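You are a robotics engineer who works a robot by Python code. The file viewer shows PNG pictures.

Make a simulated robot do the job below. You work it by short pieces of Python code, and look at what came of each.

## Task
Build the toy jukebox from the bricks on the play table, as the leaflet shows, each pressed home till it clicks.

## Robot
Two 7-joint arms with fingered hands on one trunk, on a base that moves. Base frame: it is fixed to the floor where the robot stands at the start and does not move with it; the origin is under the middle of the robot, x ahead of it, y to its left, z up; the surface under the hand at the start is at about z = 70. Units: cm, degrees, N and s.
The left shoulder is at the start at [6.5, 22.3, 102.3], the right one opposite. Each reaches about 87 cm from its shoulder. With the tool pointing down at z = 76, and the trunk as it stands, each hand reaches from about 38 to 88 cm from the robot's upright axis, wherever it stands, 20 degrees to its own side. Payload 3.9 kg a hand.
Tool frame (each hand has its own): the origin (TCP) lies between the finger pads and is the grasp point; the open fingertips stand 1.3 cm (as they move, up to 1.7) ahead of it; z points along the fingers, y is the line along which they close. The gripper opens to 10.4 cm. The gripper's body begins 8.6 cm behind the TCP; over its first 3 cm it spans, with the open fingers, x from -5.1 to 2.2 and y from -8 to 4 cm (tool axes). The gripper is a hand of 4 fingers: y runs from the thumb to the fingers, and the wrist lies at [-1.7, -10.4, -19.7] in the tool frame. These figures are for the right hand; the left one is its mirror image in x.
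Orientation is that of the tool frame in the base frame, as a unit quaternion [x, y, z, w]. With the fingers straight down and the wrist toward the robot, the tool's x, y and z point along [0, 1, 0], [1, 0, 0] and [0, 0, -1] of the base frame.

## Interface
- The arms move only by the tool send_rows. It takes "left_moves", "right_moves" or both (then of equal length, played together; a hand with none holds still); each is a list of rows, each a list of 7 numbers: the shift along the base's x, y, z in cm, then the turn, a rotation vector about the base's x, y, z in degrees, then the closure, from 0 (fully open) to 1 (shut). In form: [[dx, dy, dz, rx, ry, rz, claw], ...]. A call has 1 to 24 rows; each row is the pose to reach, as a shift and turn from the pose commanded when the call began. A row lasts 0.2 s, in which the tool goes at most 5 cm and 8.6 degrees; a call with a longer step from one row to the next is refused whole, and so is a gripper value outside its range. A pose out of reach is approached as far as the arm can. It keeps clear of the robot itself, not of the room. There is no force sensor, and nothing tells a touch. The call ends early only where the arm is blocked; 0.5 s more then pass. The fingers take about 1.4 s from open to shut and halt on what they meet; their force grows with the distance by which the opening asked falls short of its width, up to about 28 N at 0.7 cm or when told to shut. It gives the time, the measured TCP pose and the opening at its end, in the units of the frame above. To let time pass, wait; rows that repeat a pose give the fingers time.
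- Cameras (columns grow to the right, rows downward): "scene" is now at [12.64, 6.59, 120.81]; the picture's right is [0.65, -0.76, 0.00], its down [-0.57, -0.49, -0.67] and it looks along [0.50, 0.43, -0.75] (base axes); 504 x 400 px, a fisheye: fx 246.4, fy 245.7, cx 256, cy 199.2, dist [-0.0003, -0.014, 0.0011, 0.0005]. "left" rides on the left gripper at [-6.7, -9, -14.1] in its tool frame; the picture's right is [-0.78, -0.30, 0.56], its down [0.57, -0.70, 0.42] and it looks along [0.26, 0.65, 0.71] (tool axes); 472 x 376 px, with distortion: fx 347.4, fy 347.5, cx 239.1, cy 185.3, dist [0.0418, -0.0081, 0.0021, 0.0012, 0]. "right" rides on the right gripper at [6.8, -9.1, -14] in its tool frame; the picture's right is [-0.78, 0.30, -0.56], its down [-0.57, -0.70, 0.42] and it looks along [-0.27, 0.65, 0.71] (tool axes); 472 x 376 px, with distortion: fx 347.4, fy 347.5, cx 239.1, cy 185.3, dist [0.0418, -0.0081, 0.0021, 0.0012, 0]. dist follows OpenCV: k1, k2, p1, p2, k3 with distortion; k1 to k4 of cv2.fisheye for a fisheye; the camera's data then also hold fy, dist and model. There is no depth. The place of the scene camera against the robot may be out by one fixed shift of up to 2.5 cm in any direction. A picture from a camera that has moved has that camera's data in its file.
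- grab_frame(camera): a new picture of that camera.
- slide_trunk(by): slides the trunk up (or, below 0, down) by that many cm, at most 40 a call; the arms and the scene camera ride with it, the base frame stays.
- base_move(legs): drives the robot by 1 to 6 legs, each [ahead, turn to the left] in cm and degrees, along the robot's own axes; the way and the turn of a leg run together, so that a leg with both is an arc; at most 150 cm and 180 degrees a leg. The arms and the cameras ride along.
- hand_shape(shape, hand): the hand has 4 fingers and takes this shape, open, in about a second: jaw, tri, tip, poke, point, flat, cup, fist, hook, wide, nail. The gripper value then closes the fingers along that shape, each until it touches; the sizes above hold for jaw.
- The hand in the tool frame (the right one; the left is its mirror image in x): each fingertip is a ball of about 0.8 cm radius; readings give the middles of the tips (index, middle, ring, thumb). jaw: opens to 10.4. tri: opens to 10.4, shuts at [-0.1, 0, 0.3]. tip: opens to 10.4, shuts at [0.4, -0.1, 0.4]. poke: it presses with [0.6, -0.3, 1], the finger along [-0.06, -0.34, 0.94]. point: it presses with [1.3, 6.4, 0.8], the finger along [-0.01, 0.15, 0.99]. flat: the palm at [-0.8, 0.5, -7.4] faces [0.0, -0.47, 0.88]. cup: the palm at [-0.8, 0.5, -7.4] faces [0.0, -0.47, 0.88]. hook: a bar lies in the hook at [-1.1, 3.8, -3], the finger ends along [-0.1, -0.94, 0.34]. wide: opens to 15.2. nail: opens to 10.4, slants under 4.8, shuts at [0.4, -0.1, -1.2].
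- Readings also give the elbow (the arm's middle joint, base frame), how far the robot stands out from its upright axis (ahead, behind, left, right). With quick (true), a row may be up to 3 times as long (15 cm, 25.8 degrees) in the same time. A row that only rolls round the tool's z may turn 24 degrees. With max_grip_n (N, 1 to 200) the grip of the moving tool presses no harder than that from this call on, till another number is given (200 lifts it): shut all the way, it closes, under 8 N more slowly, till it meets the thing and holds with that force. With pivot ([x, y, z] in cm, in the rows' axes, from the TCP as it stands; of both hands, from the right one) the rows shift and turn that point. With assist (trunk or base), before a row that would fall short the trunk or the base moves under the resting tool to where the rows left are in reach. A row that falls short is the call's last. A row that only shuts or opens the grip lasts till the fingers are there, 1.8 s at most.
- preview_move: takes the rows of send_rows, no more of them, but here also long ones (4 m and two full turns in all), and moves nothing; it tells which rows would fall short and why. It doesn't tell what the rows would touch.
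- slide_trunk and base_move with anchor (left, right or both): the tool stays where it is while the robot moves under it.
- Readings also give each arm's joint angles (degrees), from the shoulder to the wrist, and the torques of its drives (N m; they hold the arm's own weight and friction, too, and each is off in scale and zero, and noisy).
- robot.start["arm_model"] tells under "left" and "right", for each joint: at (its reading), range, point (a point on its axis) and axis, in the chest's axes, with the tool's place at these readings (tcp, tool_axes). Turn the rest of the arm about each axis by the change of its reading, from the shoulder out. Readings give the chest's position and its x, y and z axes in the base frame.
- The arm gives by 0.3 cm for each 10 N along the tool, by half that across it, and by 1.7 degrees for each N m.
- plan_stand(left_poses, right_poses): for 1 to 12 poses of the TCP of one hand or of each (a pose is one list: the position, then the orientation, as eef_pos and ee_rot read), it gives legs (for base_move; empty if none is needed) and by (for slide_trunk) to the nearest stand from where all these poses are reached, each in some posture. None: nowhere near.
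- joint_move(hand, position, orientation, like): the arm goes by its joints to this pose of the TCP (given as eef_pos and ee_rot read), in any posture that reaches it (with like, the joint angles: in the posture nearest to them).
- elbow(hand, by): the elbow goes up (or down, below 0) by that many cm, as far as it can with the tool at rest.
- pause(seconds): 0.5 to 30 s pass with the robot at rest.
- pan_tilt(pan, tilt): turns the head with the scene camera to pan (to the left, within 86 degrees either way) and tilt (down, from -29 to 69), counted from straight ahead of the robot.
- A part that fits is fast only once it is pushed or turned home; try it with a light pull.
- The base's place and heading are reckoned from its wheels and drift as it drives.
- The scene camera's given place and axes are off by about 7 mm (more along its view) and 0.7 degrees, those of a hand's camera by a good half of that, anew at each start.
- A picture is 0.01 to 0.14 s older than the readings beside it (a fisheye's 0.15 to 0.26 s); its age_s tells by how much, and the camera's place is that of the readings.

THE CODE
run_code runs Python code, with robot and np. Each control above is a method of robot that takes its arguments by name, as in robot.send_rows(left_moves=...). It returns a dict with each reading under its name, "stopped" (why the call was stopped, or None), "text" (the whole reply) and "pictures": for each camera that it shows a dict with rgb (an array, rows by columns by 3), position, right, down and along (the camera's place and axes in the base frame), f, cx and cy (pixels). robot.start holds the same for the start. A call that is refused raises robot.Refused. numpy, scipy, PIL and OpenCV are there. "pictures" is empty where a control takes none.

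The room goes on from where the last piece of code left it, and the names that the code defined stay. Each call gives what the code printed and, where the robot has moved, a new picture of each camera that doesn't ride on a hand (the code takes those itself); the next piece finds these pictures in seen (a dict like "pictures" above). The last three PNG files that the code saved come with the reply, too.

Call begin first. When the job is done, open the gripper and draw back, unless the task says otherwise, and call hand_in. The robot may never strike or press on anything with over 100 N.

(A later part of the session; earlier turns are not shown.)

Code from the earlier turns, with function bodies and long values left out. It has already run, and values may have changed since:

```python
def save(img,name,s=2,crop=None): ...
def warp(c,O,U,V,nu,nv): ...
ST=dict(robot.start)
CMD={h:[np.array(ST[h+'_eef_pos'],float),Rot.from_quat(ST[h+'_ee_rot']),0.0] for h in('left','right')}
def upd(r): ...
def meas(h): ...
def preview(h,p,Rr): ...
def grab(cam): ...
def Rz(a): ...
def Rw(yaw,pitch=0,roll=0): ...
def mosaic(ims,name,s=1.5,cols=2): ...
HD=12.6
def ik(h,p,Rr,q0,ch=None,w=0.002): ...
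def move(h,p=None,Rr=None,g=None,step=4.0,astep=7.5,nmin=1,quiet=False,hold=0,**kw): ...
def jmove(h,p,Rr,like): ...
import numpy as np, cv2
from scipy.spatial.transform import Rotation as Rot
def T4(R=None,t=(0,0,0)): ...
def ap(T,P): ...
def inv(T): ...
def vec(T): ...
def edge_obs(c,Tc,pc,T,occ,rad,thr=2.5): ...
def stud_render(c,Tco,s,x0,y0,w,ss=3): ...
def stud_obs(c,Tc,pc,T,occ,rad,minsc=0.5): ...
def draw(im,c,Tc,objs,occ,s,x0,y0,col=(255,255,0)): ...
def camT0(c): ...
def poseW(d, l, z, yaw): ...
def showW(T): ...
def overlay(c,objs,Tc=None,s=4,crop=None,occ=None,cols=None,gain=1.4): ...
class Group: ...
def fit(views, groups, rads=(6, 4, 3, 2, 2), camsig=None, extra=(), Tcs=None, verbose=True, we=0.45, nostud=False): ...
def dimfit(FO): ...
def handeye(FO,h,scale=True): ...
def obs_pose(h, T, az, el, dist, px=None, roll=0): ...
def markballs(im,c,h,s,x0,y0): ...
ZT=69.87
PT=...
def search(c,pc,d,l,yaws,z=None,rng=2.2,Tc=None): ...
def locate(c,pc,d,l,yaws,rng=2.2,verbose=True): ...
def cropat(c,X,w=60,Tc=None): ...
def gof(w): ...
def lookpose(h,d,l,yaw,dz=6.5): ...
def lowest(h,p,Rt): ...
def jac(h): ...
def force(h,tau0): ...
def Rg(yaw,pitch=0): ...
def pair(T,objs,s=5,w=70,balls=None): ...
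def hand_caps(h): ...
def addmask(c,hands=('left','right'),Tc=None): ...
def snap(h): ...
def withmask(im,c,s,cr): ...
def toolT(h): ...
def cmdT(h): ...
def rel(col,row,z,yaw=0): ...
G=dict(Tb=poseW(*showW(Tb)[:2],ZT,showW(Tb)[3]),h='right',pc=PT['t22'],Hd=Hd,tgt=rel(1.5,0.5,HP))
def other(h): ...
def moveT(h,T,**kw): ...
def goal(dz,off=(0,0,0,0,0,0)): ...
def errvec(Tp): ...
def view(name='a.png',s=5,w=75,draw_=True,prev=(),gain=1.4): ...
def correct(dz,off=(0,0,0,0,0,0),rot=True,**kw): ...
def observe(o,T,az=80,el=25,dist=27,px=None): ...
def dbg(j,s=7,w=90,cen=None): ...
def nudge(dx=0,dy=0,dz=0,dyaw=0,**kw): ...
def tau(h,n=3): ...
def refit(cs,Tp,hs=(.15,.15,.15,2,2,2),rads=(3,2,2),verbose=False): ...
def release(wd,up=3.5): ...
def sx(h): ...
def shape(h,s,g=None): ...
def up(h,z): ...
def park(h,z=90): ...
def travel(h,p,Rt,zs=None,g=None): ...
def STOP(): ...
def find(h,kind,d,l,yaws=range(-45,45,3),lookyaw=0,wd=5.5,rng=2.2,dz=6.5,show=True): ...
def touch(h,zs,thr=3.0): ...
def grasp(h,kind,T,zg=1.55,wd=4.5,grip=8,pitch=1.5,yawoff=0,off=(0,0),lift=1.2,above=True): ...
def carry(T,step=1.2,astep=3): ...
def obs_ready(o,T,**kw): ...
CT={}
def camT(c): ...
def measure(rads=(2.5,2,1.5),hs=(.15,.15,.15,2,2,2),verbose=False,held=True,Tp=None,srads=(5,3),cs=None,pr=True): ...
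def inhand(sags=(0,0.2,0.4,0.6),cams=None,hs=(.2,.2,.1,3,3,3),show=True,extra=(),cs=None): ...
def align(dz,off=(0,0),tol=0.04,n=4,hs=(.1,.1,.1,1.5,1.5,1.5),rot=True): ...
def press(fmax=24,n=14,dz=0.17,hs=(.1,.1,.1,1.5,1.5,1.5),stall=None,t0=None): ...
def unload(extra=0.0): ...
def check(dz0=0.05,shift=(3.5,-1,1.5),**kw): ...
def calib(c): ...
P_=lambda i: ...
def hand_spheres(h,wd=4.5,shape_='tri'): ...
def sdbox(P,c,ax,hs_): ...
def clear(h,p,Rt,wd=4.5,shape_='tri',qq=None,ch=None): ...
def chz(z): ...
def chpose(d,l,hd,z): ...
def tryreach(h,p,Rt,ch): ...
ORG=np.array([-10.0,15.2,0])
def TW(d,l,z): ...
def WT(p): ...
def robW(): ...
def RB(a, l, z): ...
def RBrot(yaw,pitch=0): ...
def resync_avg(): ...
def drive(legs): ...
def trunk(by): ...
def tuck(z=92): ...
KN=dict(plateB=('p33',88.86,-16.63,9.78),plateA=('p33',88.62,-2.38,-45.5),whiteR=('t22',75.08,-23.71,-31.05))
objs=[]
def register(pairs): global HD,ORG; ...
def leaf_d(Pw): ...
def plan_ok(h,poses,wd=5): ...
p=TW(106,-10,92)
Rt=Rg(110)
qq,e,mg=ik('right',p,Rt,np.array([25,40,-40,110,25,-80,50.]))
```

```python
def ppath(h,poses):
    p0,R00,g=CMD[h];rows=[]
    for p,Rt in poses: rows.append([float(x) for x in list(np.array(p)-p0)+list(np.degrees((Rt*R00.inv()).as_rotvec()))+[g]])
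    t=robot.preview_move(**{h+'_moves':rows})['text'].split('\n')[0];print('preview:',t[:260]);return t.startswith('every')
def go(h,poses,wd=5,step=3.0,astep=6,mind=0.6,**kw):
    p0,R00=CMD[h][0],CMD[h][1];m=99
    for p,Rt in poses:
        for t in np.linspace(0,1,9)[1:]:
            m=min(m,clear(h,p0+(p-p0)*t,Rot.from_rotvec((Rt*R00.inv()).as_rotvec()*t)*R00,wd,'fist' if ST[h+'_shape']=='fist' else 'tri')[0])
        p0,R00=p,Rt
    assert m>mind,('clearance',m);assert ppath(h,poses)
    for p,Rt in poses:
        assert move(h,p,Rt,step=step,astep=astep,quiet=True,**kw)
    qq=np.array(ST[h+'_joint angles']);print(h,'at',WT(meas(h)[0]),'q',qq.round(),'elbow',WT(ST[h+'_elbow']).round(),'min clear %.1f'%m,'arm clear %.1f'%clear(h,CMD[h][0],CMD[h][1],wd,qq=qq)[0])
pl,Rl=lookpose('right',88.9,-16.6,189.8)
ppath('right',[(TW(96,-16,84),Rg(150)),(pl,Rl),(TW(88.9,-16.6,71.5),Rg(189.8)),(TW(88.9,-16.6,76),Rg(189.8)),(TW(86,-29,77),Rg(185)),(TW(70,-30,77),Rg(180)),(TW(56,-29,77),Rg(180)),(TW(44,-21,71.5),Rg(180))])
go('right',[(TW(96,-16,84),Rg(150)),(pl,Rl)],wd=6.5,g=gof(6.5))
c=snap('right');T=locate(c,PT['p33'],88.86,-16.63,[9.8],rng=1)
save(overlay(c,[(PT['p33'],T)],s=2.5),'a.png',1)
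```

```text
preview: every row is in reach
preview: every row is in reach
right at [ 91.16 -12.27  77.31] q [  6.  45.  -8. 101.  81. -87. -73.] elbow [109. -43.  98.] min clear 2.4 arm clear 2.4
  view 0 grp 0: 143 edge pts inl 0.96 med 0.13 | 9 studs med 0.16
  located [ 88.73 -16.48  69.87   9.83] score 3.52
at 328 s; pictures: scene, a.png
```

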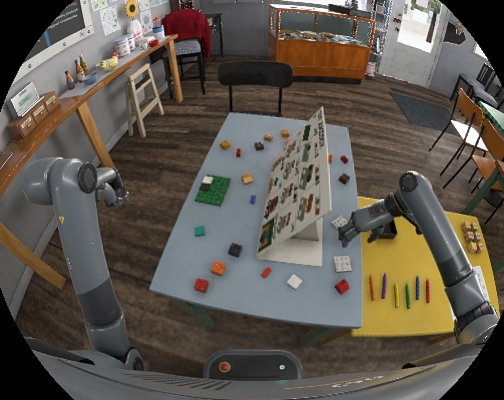

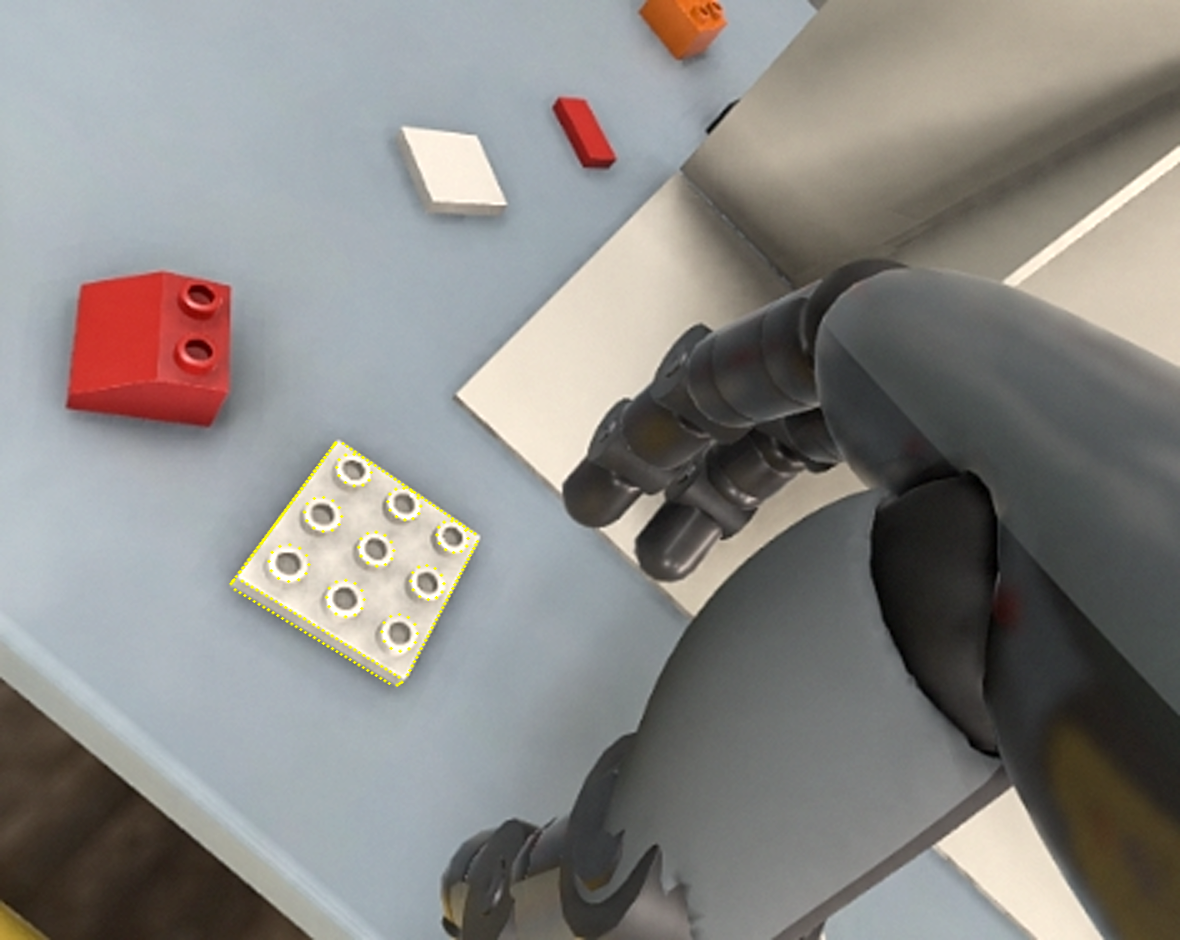

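```python
ERR={'left':[],'right':[]}
_move0=move
def move(h,*a,**k):
    ok=_move0(h,*a,**k)
    if ok: ERR[h].append(meas(h)[0]-CMD[h][0])
    else: ERR[h]=[]
    return ok
_ra0=resync_avg
def resync_avg():
    _ra0();ERR['left']=[];ERR['right']=[]
def trim(h,n=6):
    E=np.array(ERR[h][-n:]);E=E[np.linalg.norm(E,axis=1)<0.5]
    if len(E)>=3:
        b=E.mean(0)*len(E)/(len(E)+0.5);CMD[h][0]=CMD[h][0]+b;ERR[h]=[e-b for e in ERR[h][-n:]];return b
def grasp(h,kind,T,zg=1.55,wd=4.5,grip=8,pitch=1.5,yawoff=0,off=(0,0),lift=1.2,roll=0):
    w=showW(T);Rt=Rw(HD+w[3]+yawoff,pitch,roll);c=T[:3,3]+Rt.apply([off[0],off[1],0])*[1,1,0];c[2]=ZT
    assert move(h,c+[0,0,max(5,zg+3.2)],Rt,g=gof(wd),quiet=True,step=2.5,max_grip_n=200)
    assert move(h,c+[0,0,zg+2.2],step=1.2,quiet=True);assert move(h,c+[0,0,zg+1.3],step=1.2,quiet=True);b=trim(h,5)
    assert move(h,c+[0,0,zg+0.5],step=1.2,quiet=True,hold=1);t0=np.array(ST[h+'_joint torques'])
    move(h,c+[0,0,zg],Rt,step=0.3,hold=1,quiet=True);print('trim',b,'down: z %.2f'%(meas(h)[0][2]-ZT),'F',force(h,t0).round(1))
    G['Hd']=inv(cmdT(h))@T;G['h']=h;G['pc']=PT[kind]
    move(h,g=1,hold=2,max_grip_n=grip,quiet=True);print('closed',ST[h+'_opening'],ST[h+'_fingertips'])
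    move(h,CMD[h][0]+[0,0,lift],step=0.4,hold=1,quiet=True);print('lifted',ST[h+'_opening'],ST[h+'_fingertips'])
grasp('right','p33',T,wd=6.2,yawoff=180)
inhand(sags=(0,0.2,0.4))
```

```text
trim [-0.06 -0.03 -0.03] down: z 1.50 F [-0.2  0.4 -0.2]
closed 3.65 [[0.97, 2.43, 0.4], [-1.19, 2.52, 0.42], [-3.01, -0.59, -5.99], [-0.07, -2.86, 0.31]]
lifted 1.48 [[0.78, 1.48, 0.37], [-1.1, 1.49, 0.39], [-3.06, -0.66, -5.39], [-0.04, -1.7, 0.28]]
  sag 0 46 [-0.06 -0.1   1.56] [ 8.18 -0.92 -0.06]
  sag 0.2 47 [ 0.04 -0.05  1.75] [11.44  0.84 -0.84]
  sag 0.4 67 [-0.06 -0.12  1.96] [12.24  1.76  2.42]
at 335 s; pictures: scene, h.png
```

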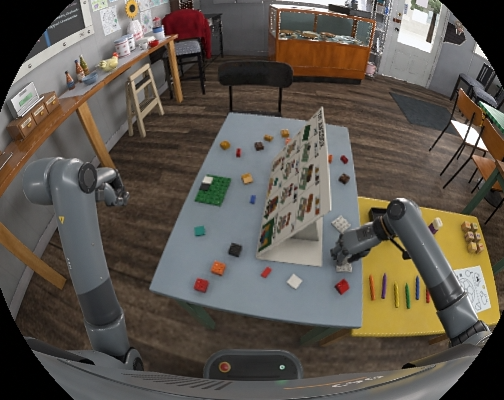

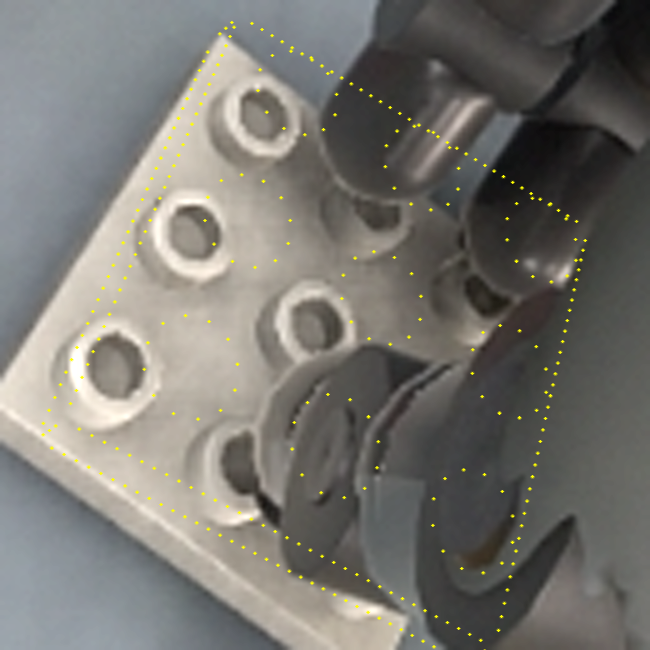

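```python
move('right',CMD['right'][0]+[0,0,5],quiet=True,step=1.5)
go('right',[(TW(80,-28,82),Rg(170)),(TW(62,-28,82),Rg(160))])
shape('right','nail');move('right',g=0.3,hold=3,quiet=True,max_grip_n=200)
p,Ro,x=obs_pose('left',TW(62,-28,82),-20,5,22,px=(350,200));print(WT(p),x,preview('left',p,Ro)[:150])
for g in(0.3,0.36,0.42,0.46,0.5,0.54,0.6,0.68):
    move('right',g=g,hold=3,quiet=True);print(g,ST['right_opening'],ST['right_fingertips'][0],ST['right_fingertips'][3])
```

```text
preview: every row is in reach
right at [ 62.18 -27.99  82.03] q [ -7.  13. -44. 132.  14. -81. -13.] elbow [ 95. -53.  90.] min clear 3.9 arm clear 8.5
[ 55.22 -23.82  83.26] [17.73 55.12] every row is in reach
left fingertips at the last pose, as now bent (base frame): [[46.4, -0.7, 86.0], [45.3, 0.8, 85.9], [43.8, 2.1, 86.0], [50.7, 0.
0.3 7.57 [1.09, 4.33, 0.48] [0.03, -4.5, 0.3]
0.36 6.65 [1.01, 4.04, 0.15] [-0.05, -4.21, -0.12]
0.42 5.84 [0.99, 3.57, -0.46] [0.03, -3.68, -0.6]
0.46 5.59 [0.92, 3.36, -0.69] [0.11, -3.56, -0.79]
0.5 5.11 [1.03, 3.33, -0.91] [-0.05, -3.39, -1.15]
0.54 4.68 [0.99, 3.03, -1.15] [0.05, -3.23, -1.35]
0.6 4.12 [1.0, 2.76, -1.11] [0.07, -2.99, -1.31]
0.68 3.31 [0.85, 2.35, -1.18] [0.12, -2.52, -1.32]
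at 353 s; pictures: scene
```

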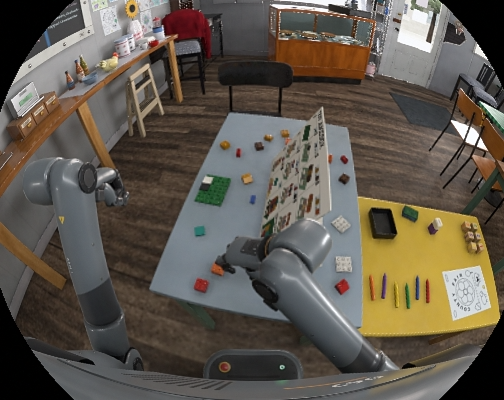

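```python
go('right',[(TW(60,-24,83),Rg(100))])
p,Ro,x=obs_pose('left',TW(60,-24,84),-10,6,24,px=(360,190));print(WT(p),x)
go('left',[(p+[-4,0,6],Ro),(p,Ro)])
def sideview(c,h,s=90,y0=-5,y1=5,z0=-4.5,z1=1.5,x=0.5):
    T=cmdT(h);R=T[:3,:3];O=ap(T,[x,y0,z0]);im=warp(calib(c),O,R[:,1]/s,R[:,2]/s,int((y1-y0)*s),int((z1-z0)*s))
    im=np.clip(255*(im/255.*1.6)**0.8,0,255).astype(np.uint8)
    for y in range(int(np.ceil(y0)),int(y1)+1): cv2.line(im,(int((y-y0)*s),0),(int((y-y0)*s),im.shape[0]),(255,255,0) if y==0 else (0,200,255),1)
    for z in range(int(np.ceil(z0)),int(z1)+1): cv2.line(im,(0,int((z-z0)*s)),(im.shape[1],int((z-z0)*s)),(255,255,0) if z==0 else (0,200,255),1)
    for t in ST[h+'_fingertips']: cv2.circle(im,(int((t[1]-y0)*s),int((t[2]-z0)*s)),3,(255,0,0),-1)
    return im
ims=[]
for g in(0.44,0.54,0.69,0.84):
    move('right',g=g,hold=3,quiet=True);print(g,ST['right_opening']);ims.append(sideview(grab('left'),'right',75))
shape('right','tri')
for g in(0.56,0.8):
    move('right',g=g,hold=3,quiet=True);print(g,ST['right_opening']);ims.append(sideview(grab('left'),'right',75,z0=-3.5,z1=2.5))
mosaic(ims,'a.png',1,2)
```

```text
preview: every row is in reach
right at [ 59.97 -23.86  82.94] q [  6.  11. -60. 119. -22. -94.  59.] elbow [ 93. -47.  89.] min clear 7.8 arm clear 7.8
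[ 51.75 -18.47  85.43] [ 9.86 53.68]
preview: every row is in reach
left at [ 51.86 -18.6   85.38] q [  6.  12.   8.  94. 103. -95. -78.] elbow [ 39. -54.  91.] min clear 18.0 arm clear 15.8
0.44 5.82
0.54 4.74
0.69 3.25
0.84 1.69
0.56 4.51
0.8 2.07
at 371 s; pictures: scene, a.png
```

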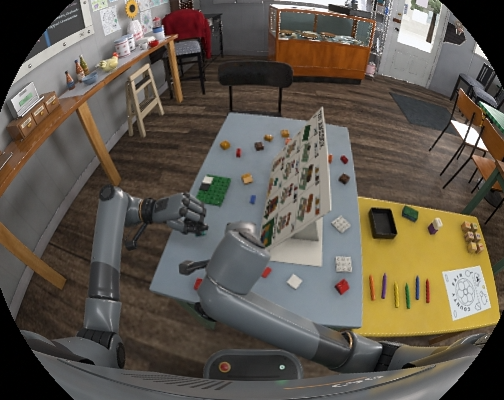

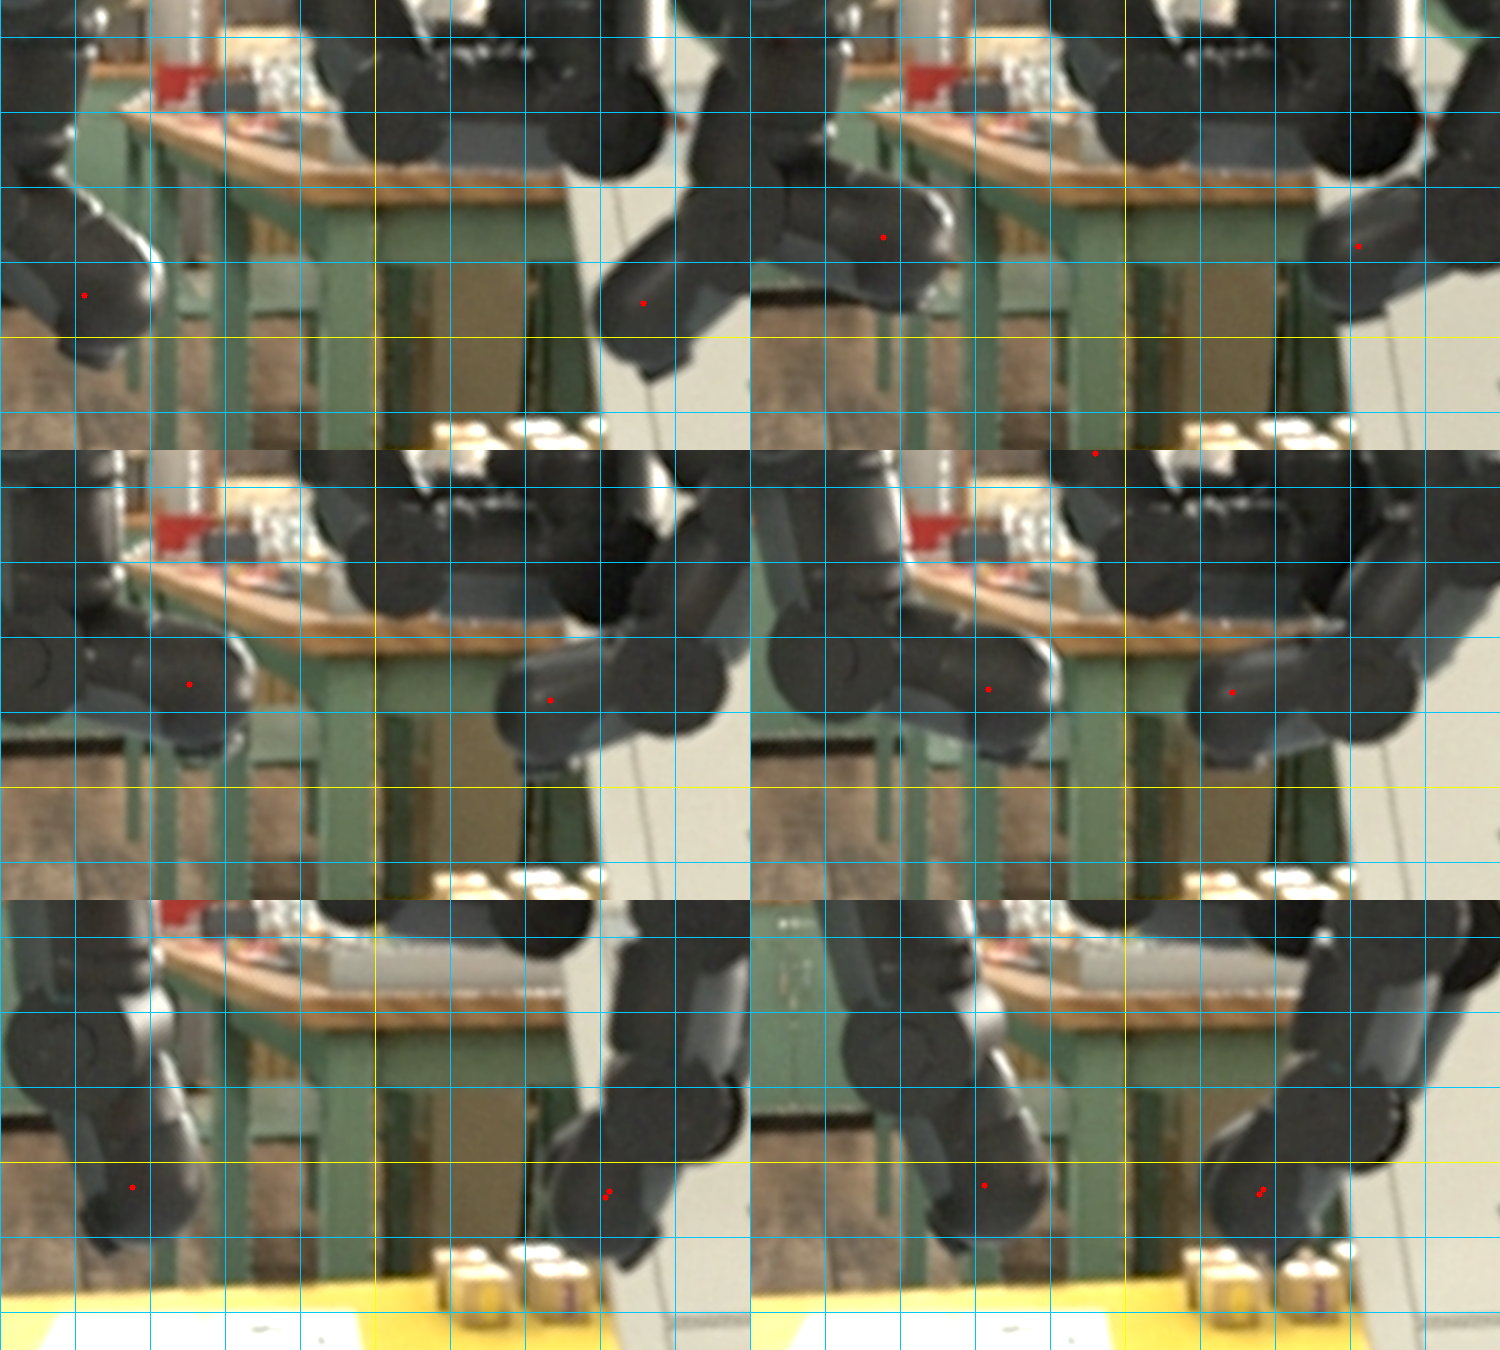

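```python
move('left',CMD['left'][0]+Rz(HD).apply([-6,0,8]),quiet=True);move('left',RB(45,32,94),RBrot(0),quiet=True)
shape('right','nail');move('right',g=0.44,hold=2,quiet=True)
pl,Rl=lookpose('right',88.9,-16.6,189.8,dz=5.5)
go('right',[(TW(64,-29,82),Rg(160)),(TW(84,-29,82),Rg(175)),(TW(92,-18,80),Rg(185)),(pl,Rl)],wd=7)
c=snap('right');T=locate(c,PT['p33'],88.86,-16.63,np.arange(-15,35,3),rng=1.5)
save(overlay(c,[(PT['p33'],T)],s=2),'a.png',1)
```

```text
preview: every row is in reach
right at [ 91.15 -11.99  76.22] q [  6.  32.   0.  99.  70. -97. -77.] elbow [105. -44.  94.] min clear 2.2 arm clear 2.2
  view 0 grp 0: 181 edge pts inl 0.77 med 0.41 | 9 studs med 0.14
  located [ 89.15 -16.55  69.87   5.12] score 3.43
at 385 s; pictures: scene, a.png
```

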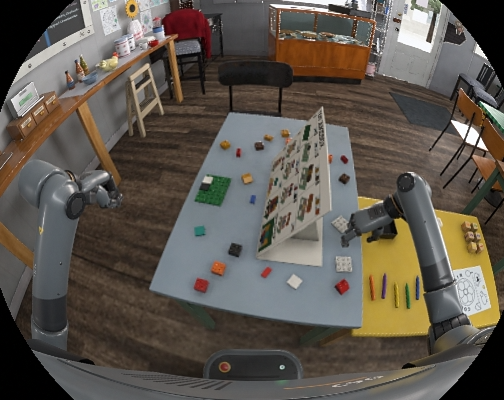

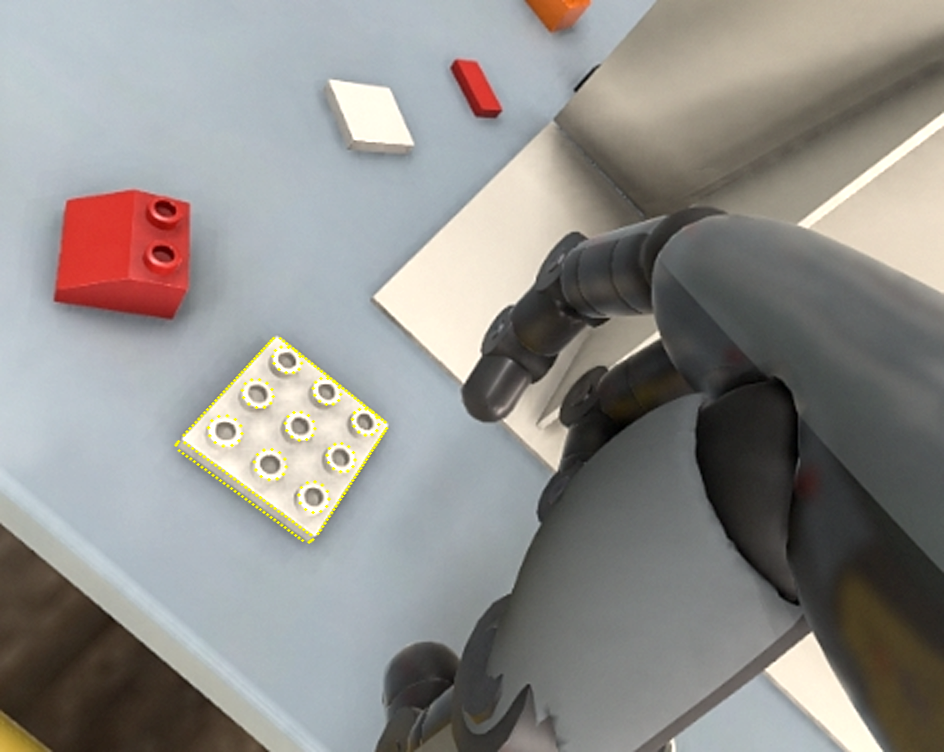

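```python
def touchdown(h,z0,zmin,thr=2.5,dz=0.1,pr=True):
    p=CMD[h][0].copy();p[2]=z0;move(h,p,quiet=True,hold=1,step=0.6);t0=tau(h,2);log=[];n=len(ERR[h])
    for z in np.arange(z0-dz,zmin-1e-6,-dz):
        p[2]=z;move(h,p,quiet=True,hold=1);F=force(h,t0);log.append('%.2f/%.2f/%.1f'%(z-ZT,meas(h)[0][2]-ZT,F[2]))
        if F[2]<-thr: break
    del ERR[h][n:]
    if pr: print('touch',log)
    return t0,F[2]
h='right';w=showW(T);Rt=Rg(w[3]+180,0);cc=T[:3,3]+Rt.apply([-0.5,0.05,0]);cc[2]=ZT
move(h,cc+[0,0,4],Rt,g=0.46,quiet=True,step=2);move(h,cc+[0,0,2.8],quiet=True);move(h,cc+[0,0,2.0],quiet=True);print(trim(h,4))
t0,F=touchdown(h,ZT+0.9,ZT-0.3)
c=snap(h);i1=overlay(c,[(PT['p33'],T)],s=4.5,crop=cropat(c,T[:3,3],85));save(i1,'a.png',1)
```

```text
[-0.02  0.06 -0.01]
touch ['0.80/0.75/-0.2', '0.70/0.65/-0.2', '0.60/0.64/-0.6', '0.50/0.50/-0.7', '0.40/0.45/-0.7', '0.30/0.42/-2.2', '0.20/0.36/-4.1']
at 393 s; pictures: scene, a.png
```

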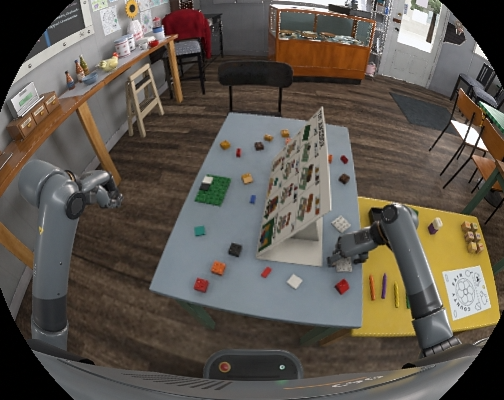

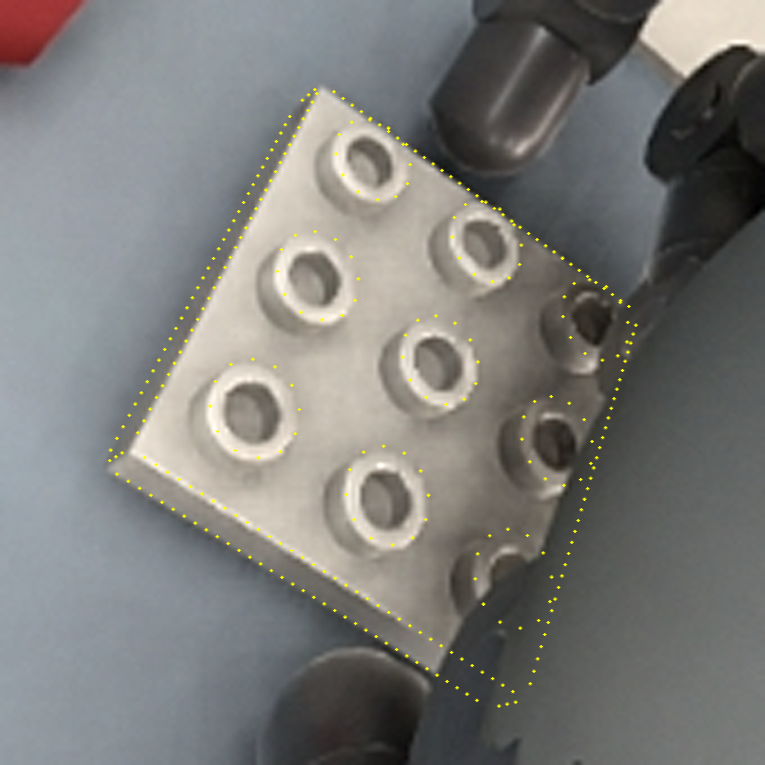

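```python
move(h,cc+[0,0,-0.02],g=0.505,quiet=True,hold=1);print(ST['right_opening'],meas(h)[0][2]-ZT,force(h,t0))
move(h,cc+[0,0,-0.25],g=1,quiet=True,hold=3,max_grip_n=5);print(ST['right_opening'],meas(h)[0][2]-ZT,force(h,t0),ST['right_fingertips'])
c=snap(h);i1=overlay(c,[(PT['p33'],T)],s=4.5,crop=cropat(c,T[:3,3],85))
G['Hd']=inv(toolT(h))@T
move(h,cc+[0,0,1.2],step=0.5,quiet=True,hold=1);print(ST['right_opening'],ST['right_fingertips'])
inhand(sags=(0,0.2,-0.2),show=False);c=snap(h);Tn=camT(c)@inv(CT[h])@G['Hd']
mosaic([i1,overlay(c,[(PT['p33'],Tn)],s=4.5,crop=cropat(c,Tn[:3,3],85))],'a.png',1,2)
```

```text
5.33 0.22999999999998977 [-1.32  0.04 -6.47]
5.26 0.03999999999999204 [-0.47 -0.84 -5.92] [[0.98, 2.88, -0.83], [-1.09, -0.33, -5.47], [-2.99, -0.52, -6.19], [-0.06, -3.09, -0.91]]
3.87 [[0.89, 2.45, -1.19], [-1.17, -0.28, -4.56], [-2.98, -0.75, -5.45], [-0.01, -2.7, -1.32]]
  sag 0 50 [ 0.37 -0.15  0.05] [ 1.46  0.99 -0.52]
  sag 0.2 82 [ 0.49 -0.19  0.24] [7.18 0.26 0.05]
  sag -0.2 49 [ 0.29 -0.1  -0.17] [6.44 1.64 1.34]
at 397 s; pictures: scene, a.png
```

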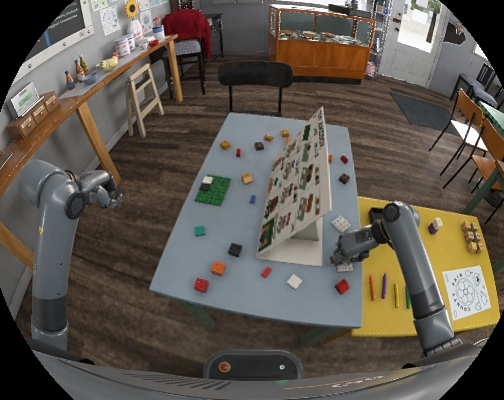

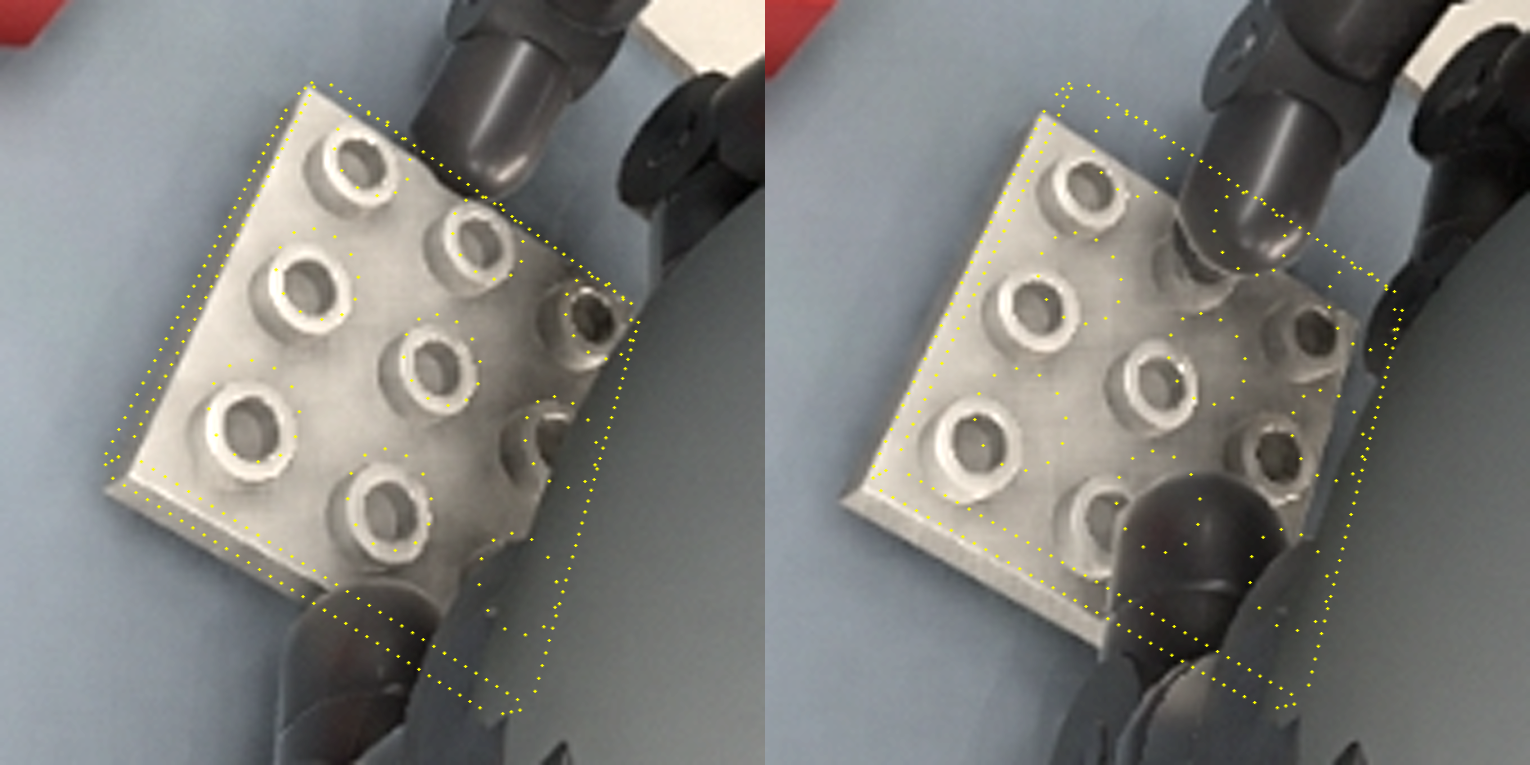

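```python
move(h,cc+[0,0,3],g=0.3,quiet=True,hold=2,max_grip_n=200)
c=snap(h);T=locate(c,PT['p33'],*showW(T)[:2],np.arange(-5,20,3),rng=1.0)
w=showW(T);Rt=Rg(w[3]+180,0);cc=T[:3,3]+Rt.apply([-0.5,0.05,0]);cc[2]=ZT
move(h,cc+[0,0,2],Rt,g=0.515,quiet=True,hold=2);print(ST['right_opening'],ST['right_fingertips'])
t0,F=touchdown(h,ZT+0.6,ZT-0.5,thr=1.8)
c=snap(h);i1=overlay(c,[],s=4.5,crop=(cr:=cropat(c,T[:3,3],85)))
move(h,g=1,quiet=True,hold=6,max_grip_n=5);print(ST['right_opening'],meas(h)[0][2]-ZT,force(h,t0),ST['right_fingertips'])
c=snap(h);i2=overlay(c,[],s=4.5,crop=cr)
mosaic([i1,i2],'a.png',1,2)
```

```text
view 0 grp 0: 171 edge pts inl 0.74 med 0.40 | 9 studs med 0.22
  located [ 89.26 -16.46  69.87   7.17] score 2.97
5.23 [[1.02, 2.83, -1.06], [-1.17, -0.28, -4.56], [-2.97, -0.74, -5.55], [0.1, -3.14, -0.86]]
touch ['0.50/0.45/-0.6', '0.40/0.46/-0.4', '0.30/0.35/-0.3', '0.20/0.30/0.6', '0.10/0.12/0.2', '0.00/0.09/-0.6', '-0.10/0.04/-0.6', '-0.20/-0.08/-2.3']
4.26 -0.0799999999999983 [ 0.34 -0.23 -2.83] [[1.03, 2.74, -1.17], [-1.14, -0.26, -5.54], [-2.99, -0.58, -6.15], [0.0, -2.93, -1.31]]
at 408 s; pictures: scene, a.png
```

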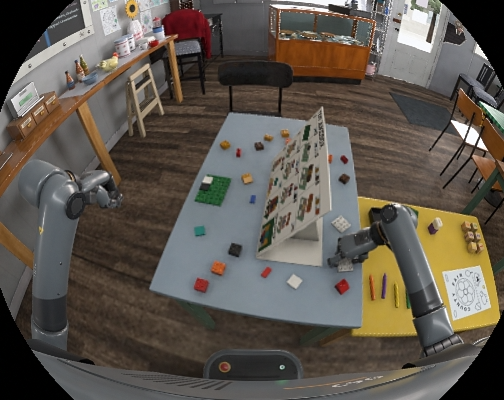

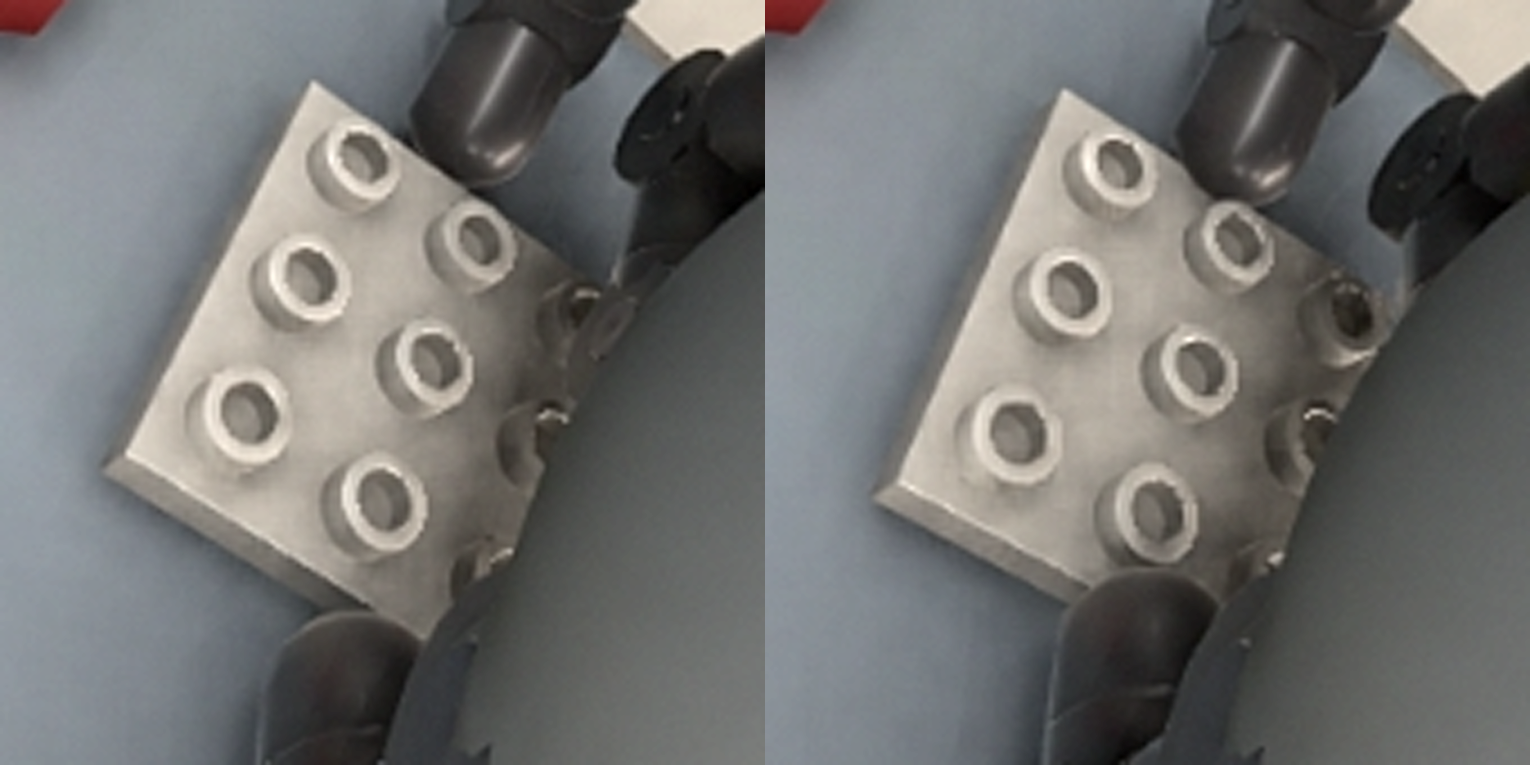

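```python
G['Hd']=inv(toolT(h))@T
move(h,CMD[h][0]+[0,0,1.6],step=0.8,quiet=True,hold=1);print(ST['right_opening'],ST['right_fingertips'])
c=snap(h);i3=overlay(c,[],s=4.5,crop=cr);mosaic([i2,i3],'a.png',1,2)
```

```text
4.16 [[1.03, 2.79, -1.03], [-1.14, -0.26, -5.54], [-2.92, -0.5, -6.33], [0.0, -2.93, -1.31]]
at 408 s; pictures: scene, a.png
```

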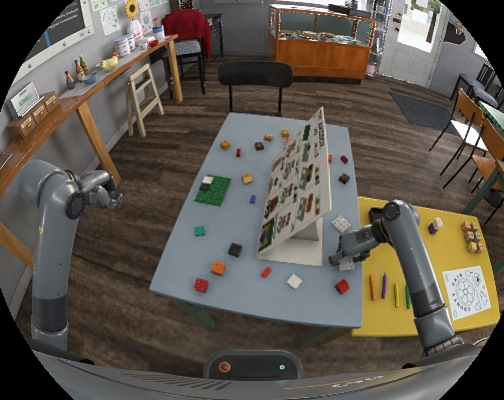

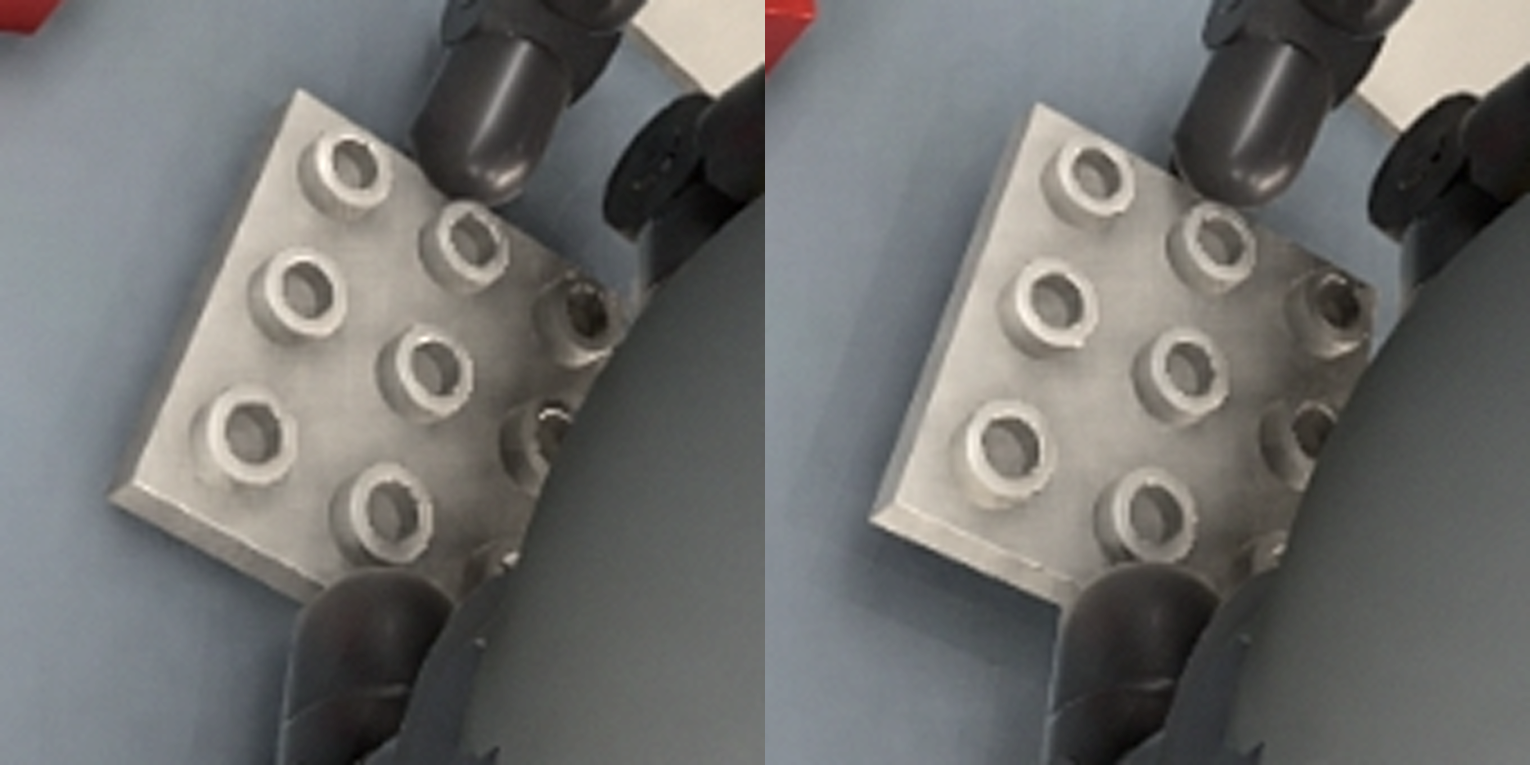

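```python
def inhand(sags=(0,0.2,0.4,0.6),yaws=(0,),cams=None,hs=(.25,.25,.1,4,4,5),show=True,extra=(),cs=None,rads=(5,4,3,2,1.5)):
    h=G['h'];cams=cams or (h,);cs=cs or [snap(k) for k in cams];best=[];Tt=camT(cs[0])@inv(CT[h])
    for s in sags:
      for y in yaws:
        g=Group([(G['pc'],np.eye(4))],T4(None,[0,0,-s])@Tt@G['Hd']@T4(Rz(y)),hs)
        r=fit(cs,[g],rads=rads,camsig=[[0]*6 if c['cam']==h else [.08,.08,.08,.2,.2,.2] for c in cs],verbose=False,extra=extra)
        sc=sum(i[2]*i[3]+8*i[5] for i in r['info']);best.append((sc,s,y,g.T,r))
    best.sort(key=lambda x:-x[0])
    for sc,s,y,T,r in best[:3]: print('  start',s,y,'score',round(sc),(inv(Tt)@T)[:3,3],showW(T)[3:])
    sc,s,y,T,r=best[0];G['Hd']=inv(Tt)@T
    if show: mosaic([overlay(c,[(G['pc'],T)],Tc=Tc,s=4,crop=cropat(c,T[:3,3],85)) for c,Tc in zip(cs,r['Tc'])],'h.png',1,len(cs))
inhand(sags=(0,0.15),yaws=(4,8,12))
def tool_for(d,l,z,yaw):
    T=poseW(d,l,z,yaw)@inv(G['Hd']);return T[:3,3],Rot.from_matrix(T[:3,:3])
move(h,CMD[h][0]+[0,0,2.4],step=0.8,quiet=True)
R_=CMD[h][1];z_=CMD[h][0][2]
go(h,[(TW(88,-28,z_),R_),(TW(70,-29,z_),R_),(TW(57,-28,z_),Rz(-15)*R_),(TW(43.5,-21,z_),Rz(-15)*R_)],wd=6.5,step=1.6,astep=3);print(ST['right_opening'])
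c=snap(h);save(overlay(c,[(G['pc'],camT(c)@inv(CT[h])@G['Hd'])],s=2),'a.png',1)
```

```text
start 0.15 4 score 161 [0.33 0.1  0.28] [13.59  0.76  2.79]
  start 0.15 8 score 161 [0.33 0.1  0.28] [13.6   0.75  2.77]
  start 0.15 12 score 161 [0.33 0.1  0.29] [13.61  0.73  2.76]
preview: every row is in reach
right at [ 43.52 -20.9   73.71] q [ 34.   6. -62.  83.  35. -55.  -4.] elbow [ 86. -35.  95.] min clear 2.4 arm clear 6.1
4.16
at 419 s; pictures: scene, h.png, a.png
```

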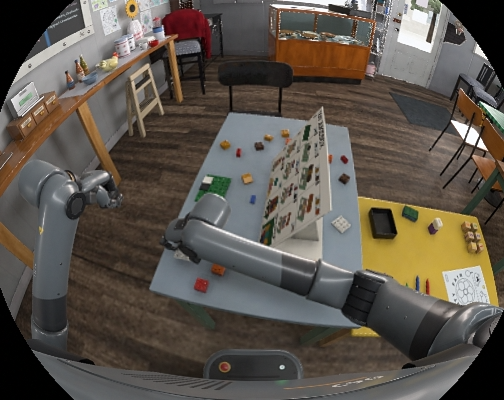

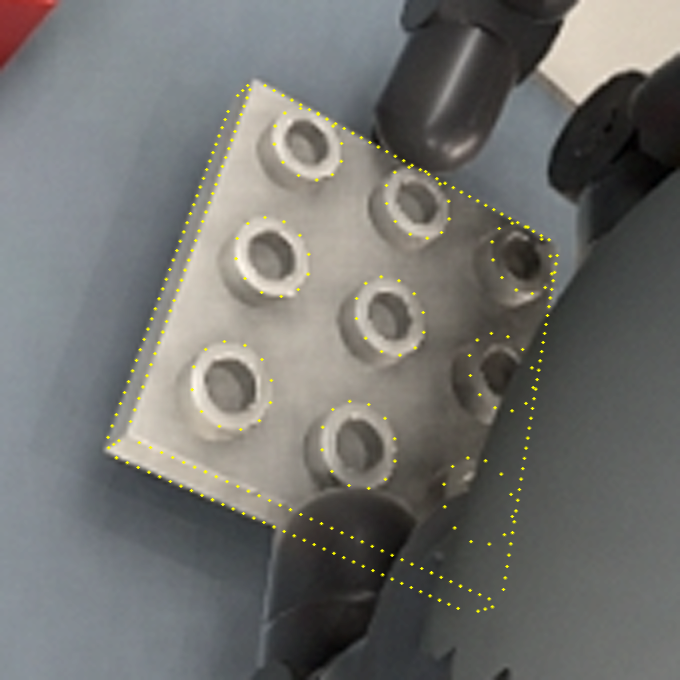

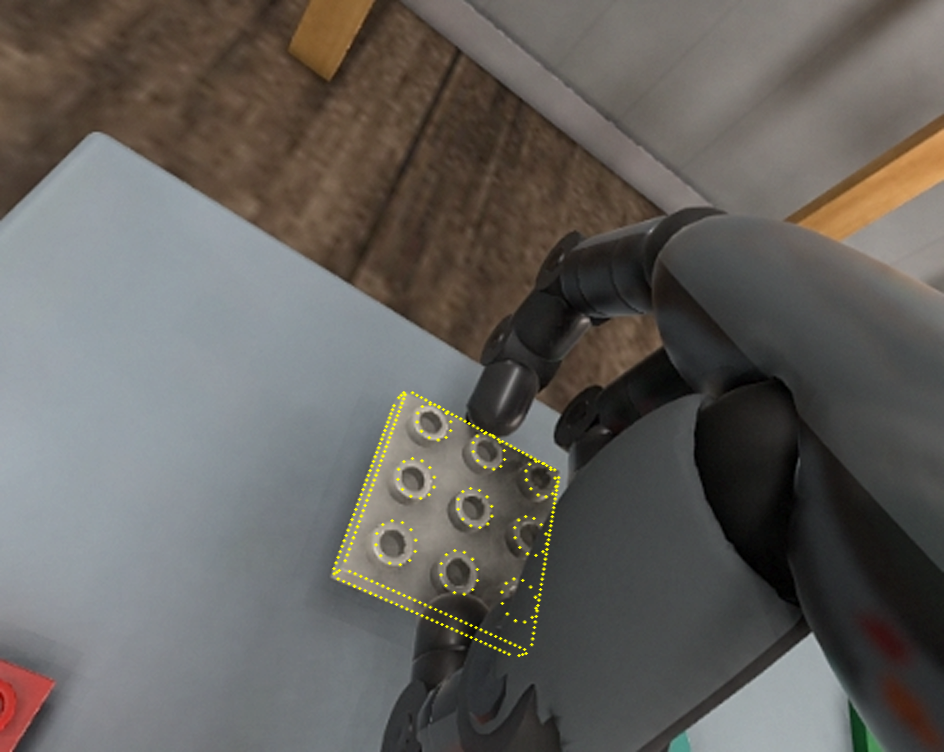

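```python
def setdown(h,gopen,rise=0.0,extra=0.08):
    zb=(cmdT(h)@G['Hd'])[2,3];p=CMD[h][0].copy();p[2]-=zb-ZT
    move(h,p+[0,0,0.6],step=1,quiet=True);move(h,p+[0,0,extra],step=0.3,quiet=True,hold=1)
    T=cmdT(h)@G['Hd'];move(h,p+[0,0,extra+rise],g=gopen,quiet=True,hold=2,max_grip_n=200);move(h,p+[0,0,4.5],step=1,quiet=True)
    w=showW(T);print('set down at',w);return w
move(h,TW(43,-21,z_),quiet=True)
LOC={}
LOC['plateB']=setdown(h,0.49,0.1)
c=snap(h);i1=overlay(c,[],s=1.6)
move(h,g=0.44,quiet=True)
pl,Rl=lookpose('right',88.6,-2.4,134.5-9,dz=6.5)
go(h,[(TW(50,-26,80),Rg(170)),(TW(70,-30,81),Rg(165)),(TW(88,-27,81),Rg(150)),(TW(92,-14,80),Rg(135)),(pl,Rl)],wd=6.5)
c=snap(h);T=locate(c,PT['p33'],88.6,-2.4,[-45.5],rng=1.0);mosaic([i1,overlay(c,[(PT['p33'],T)],s=1.6)],'a.png',1,2)
```

```text
set down at [ 42.86 -21.31  69.95  -1.32   0.51   3.02]
preview: every row is in reach
right at [93.77 -2.49 77.48] q [  6.  18.   7. 100.  36. -75. -28.] elbow [ 99. -45.  91.] min clear 3.7 arm clear 9.4
  view 0 grp 0: 180 edge pts inl 0.99 med 0.19 | 9 studs med 0.35
  located [ 88.82  -2.32  69.87 -45.32] score 3.51
at 432 s; pictures: scene, a.png
```

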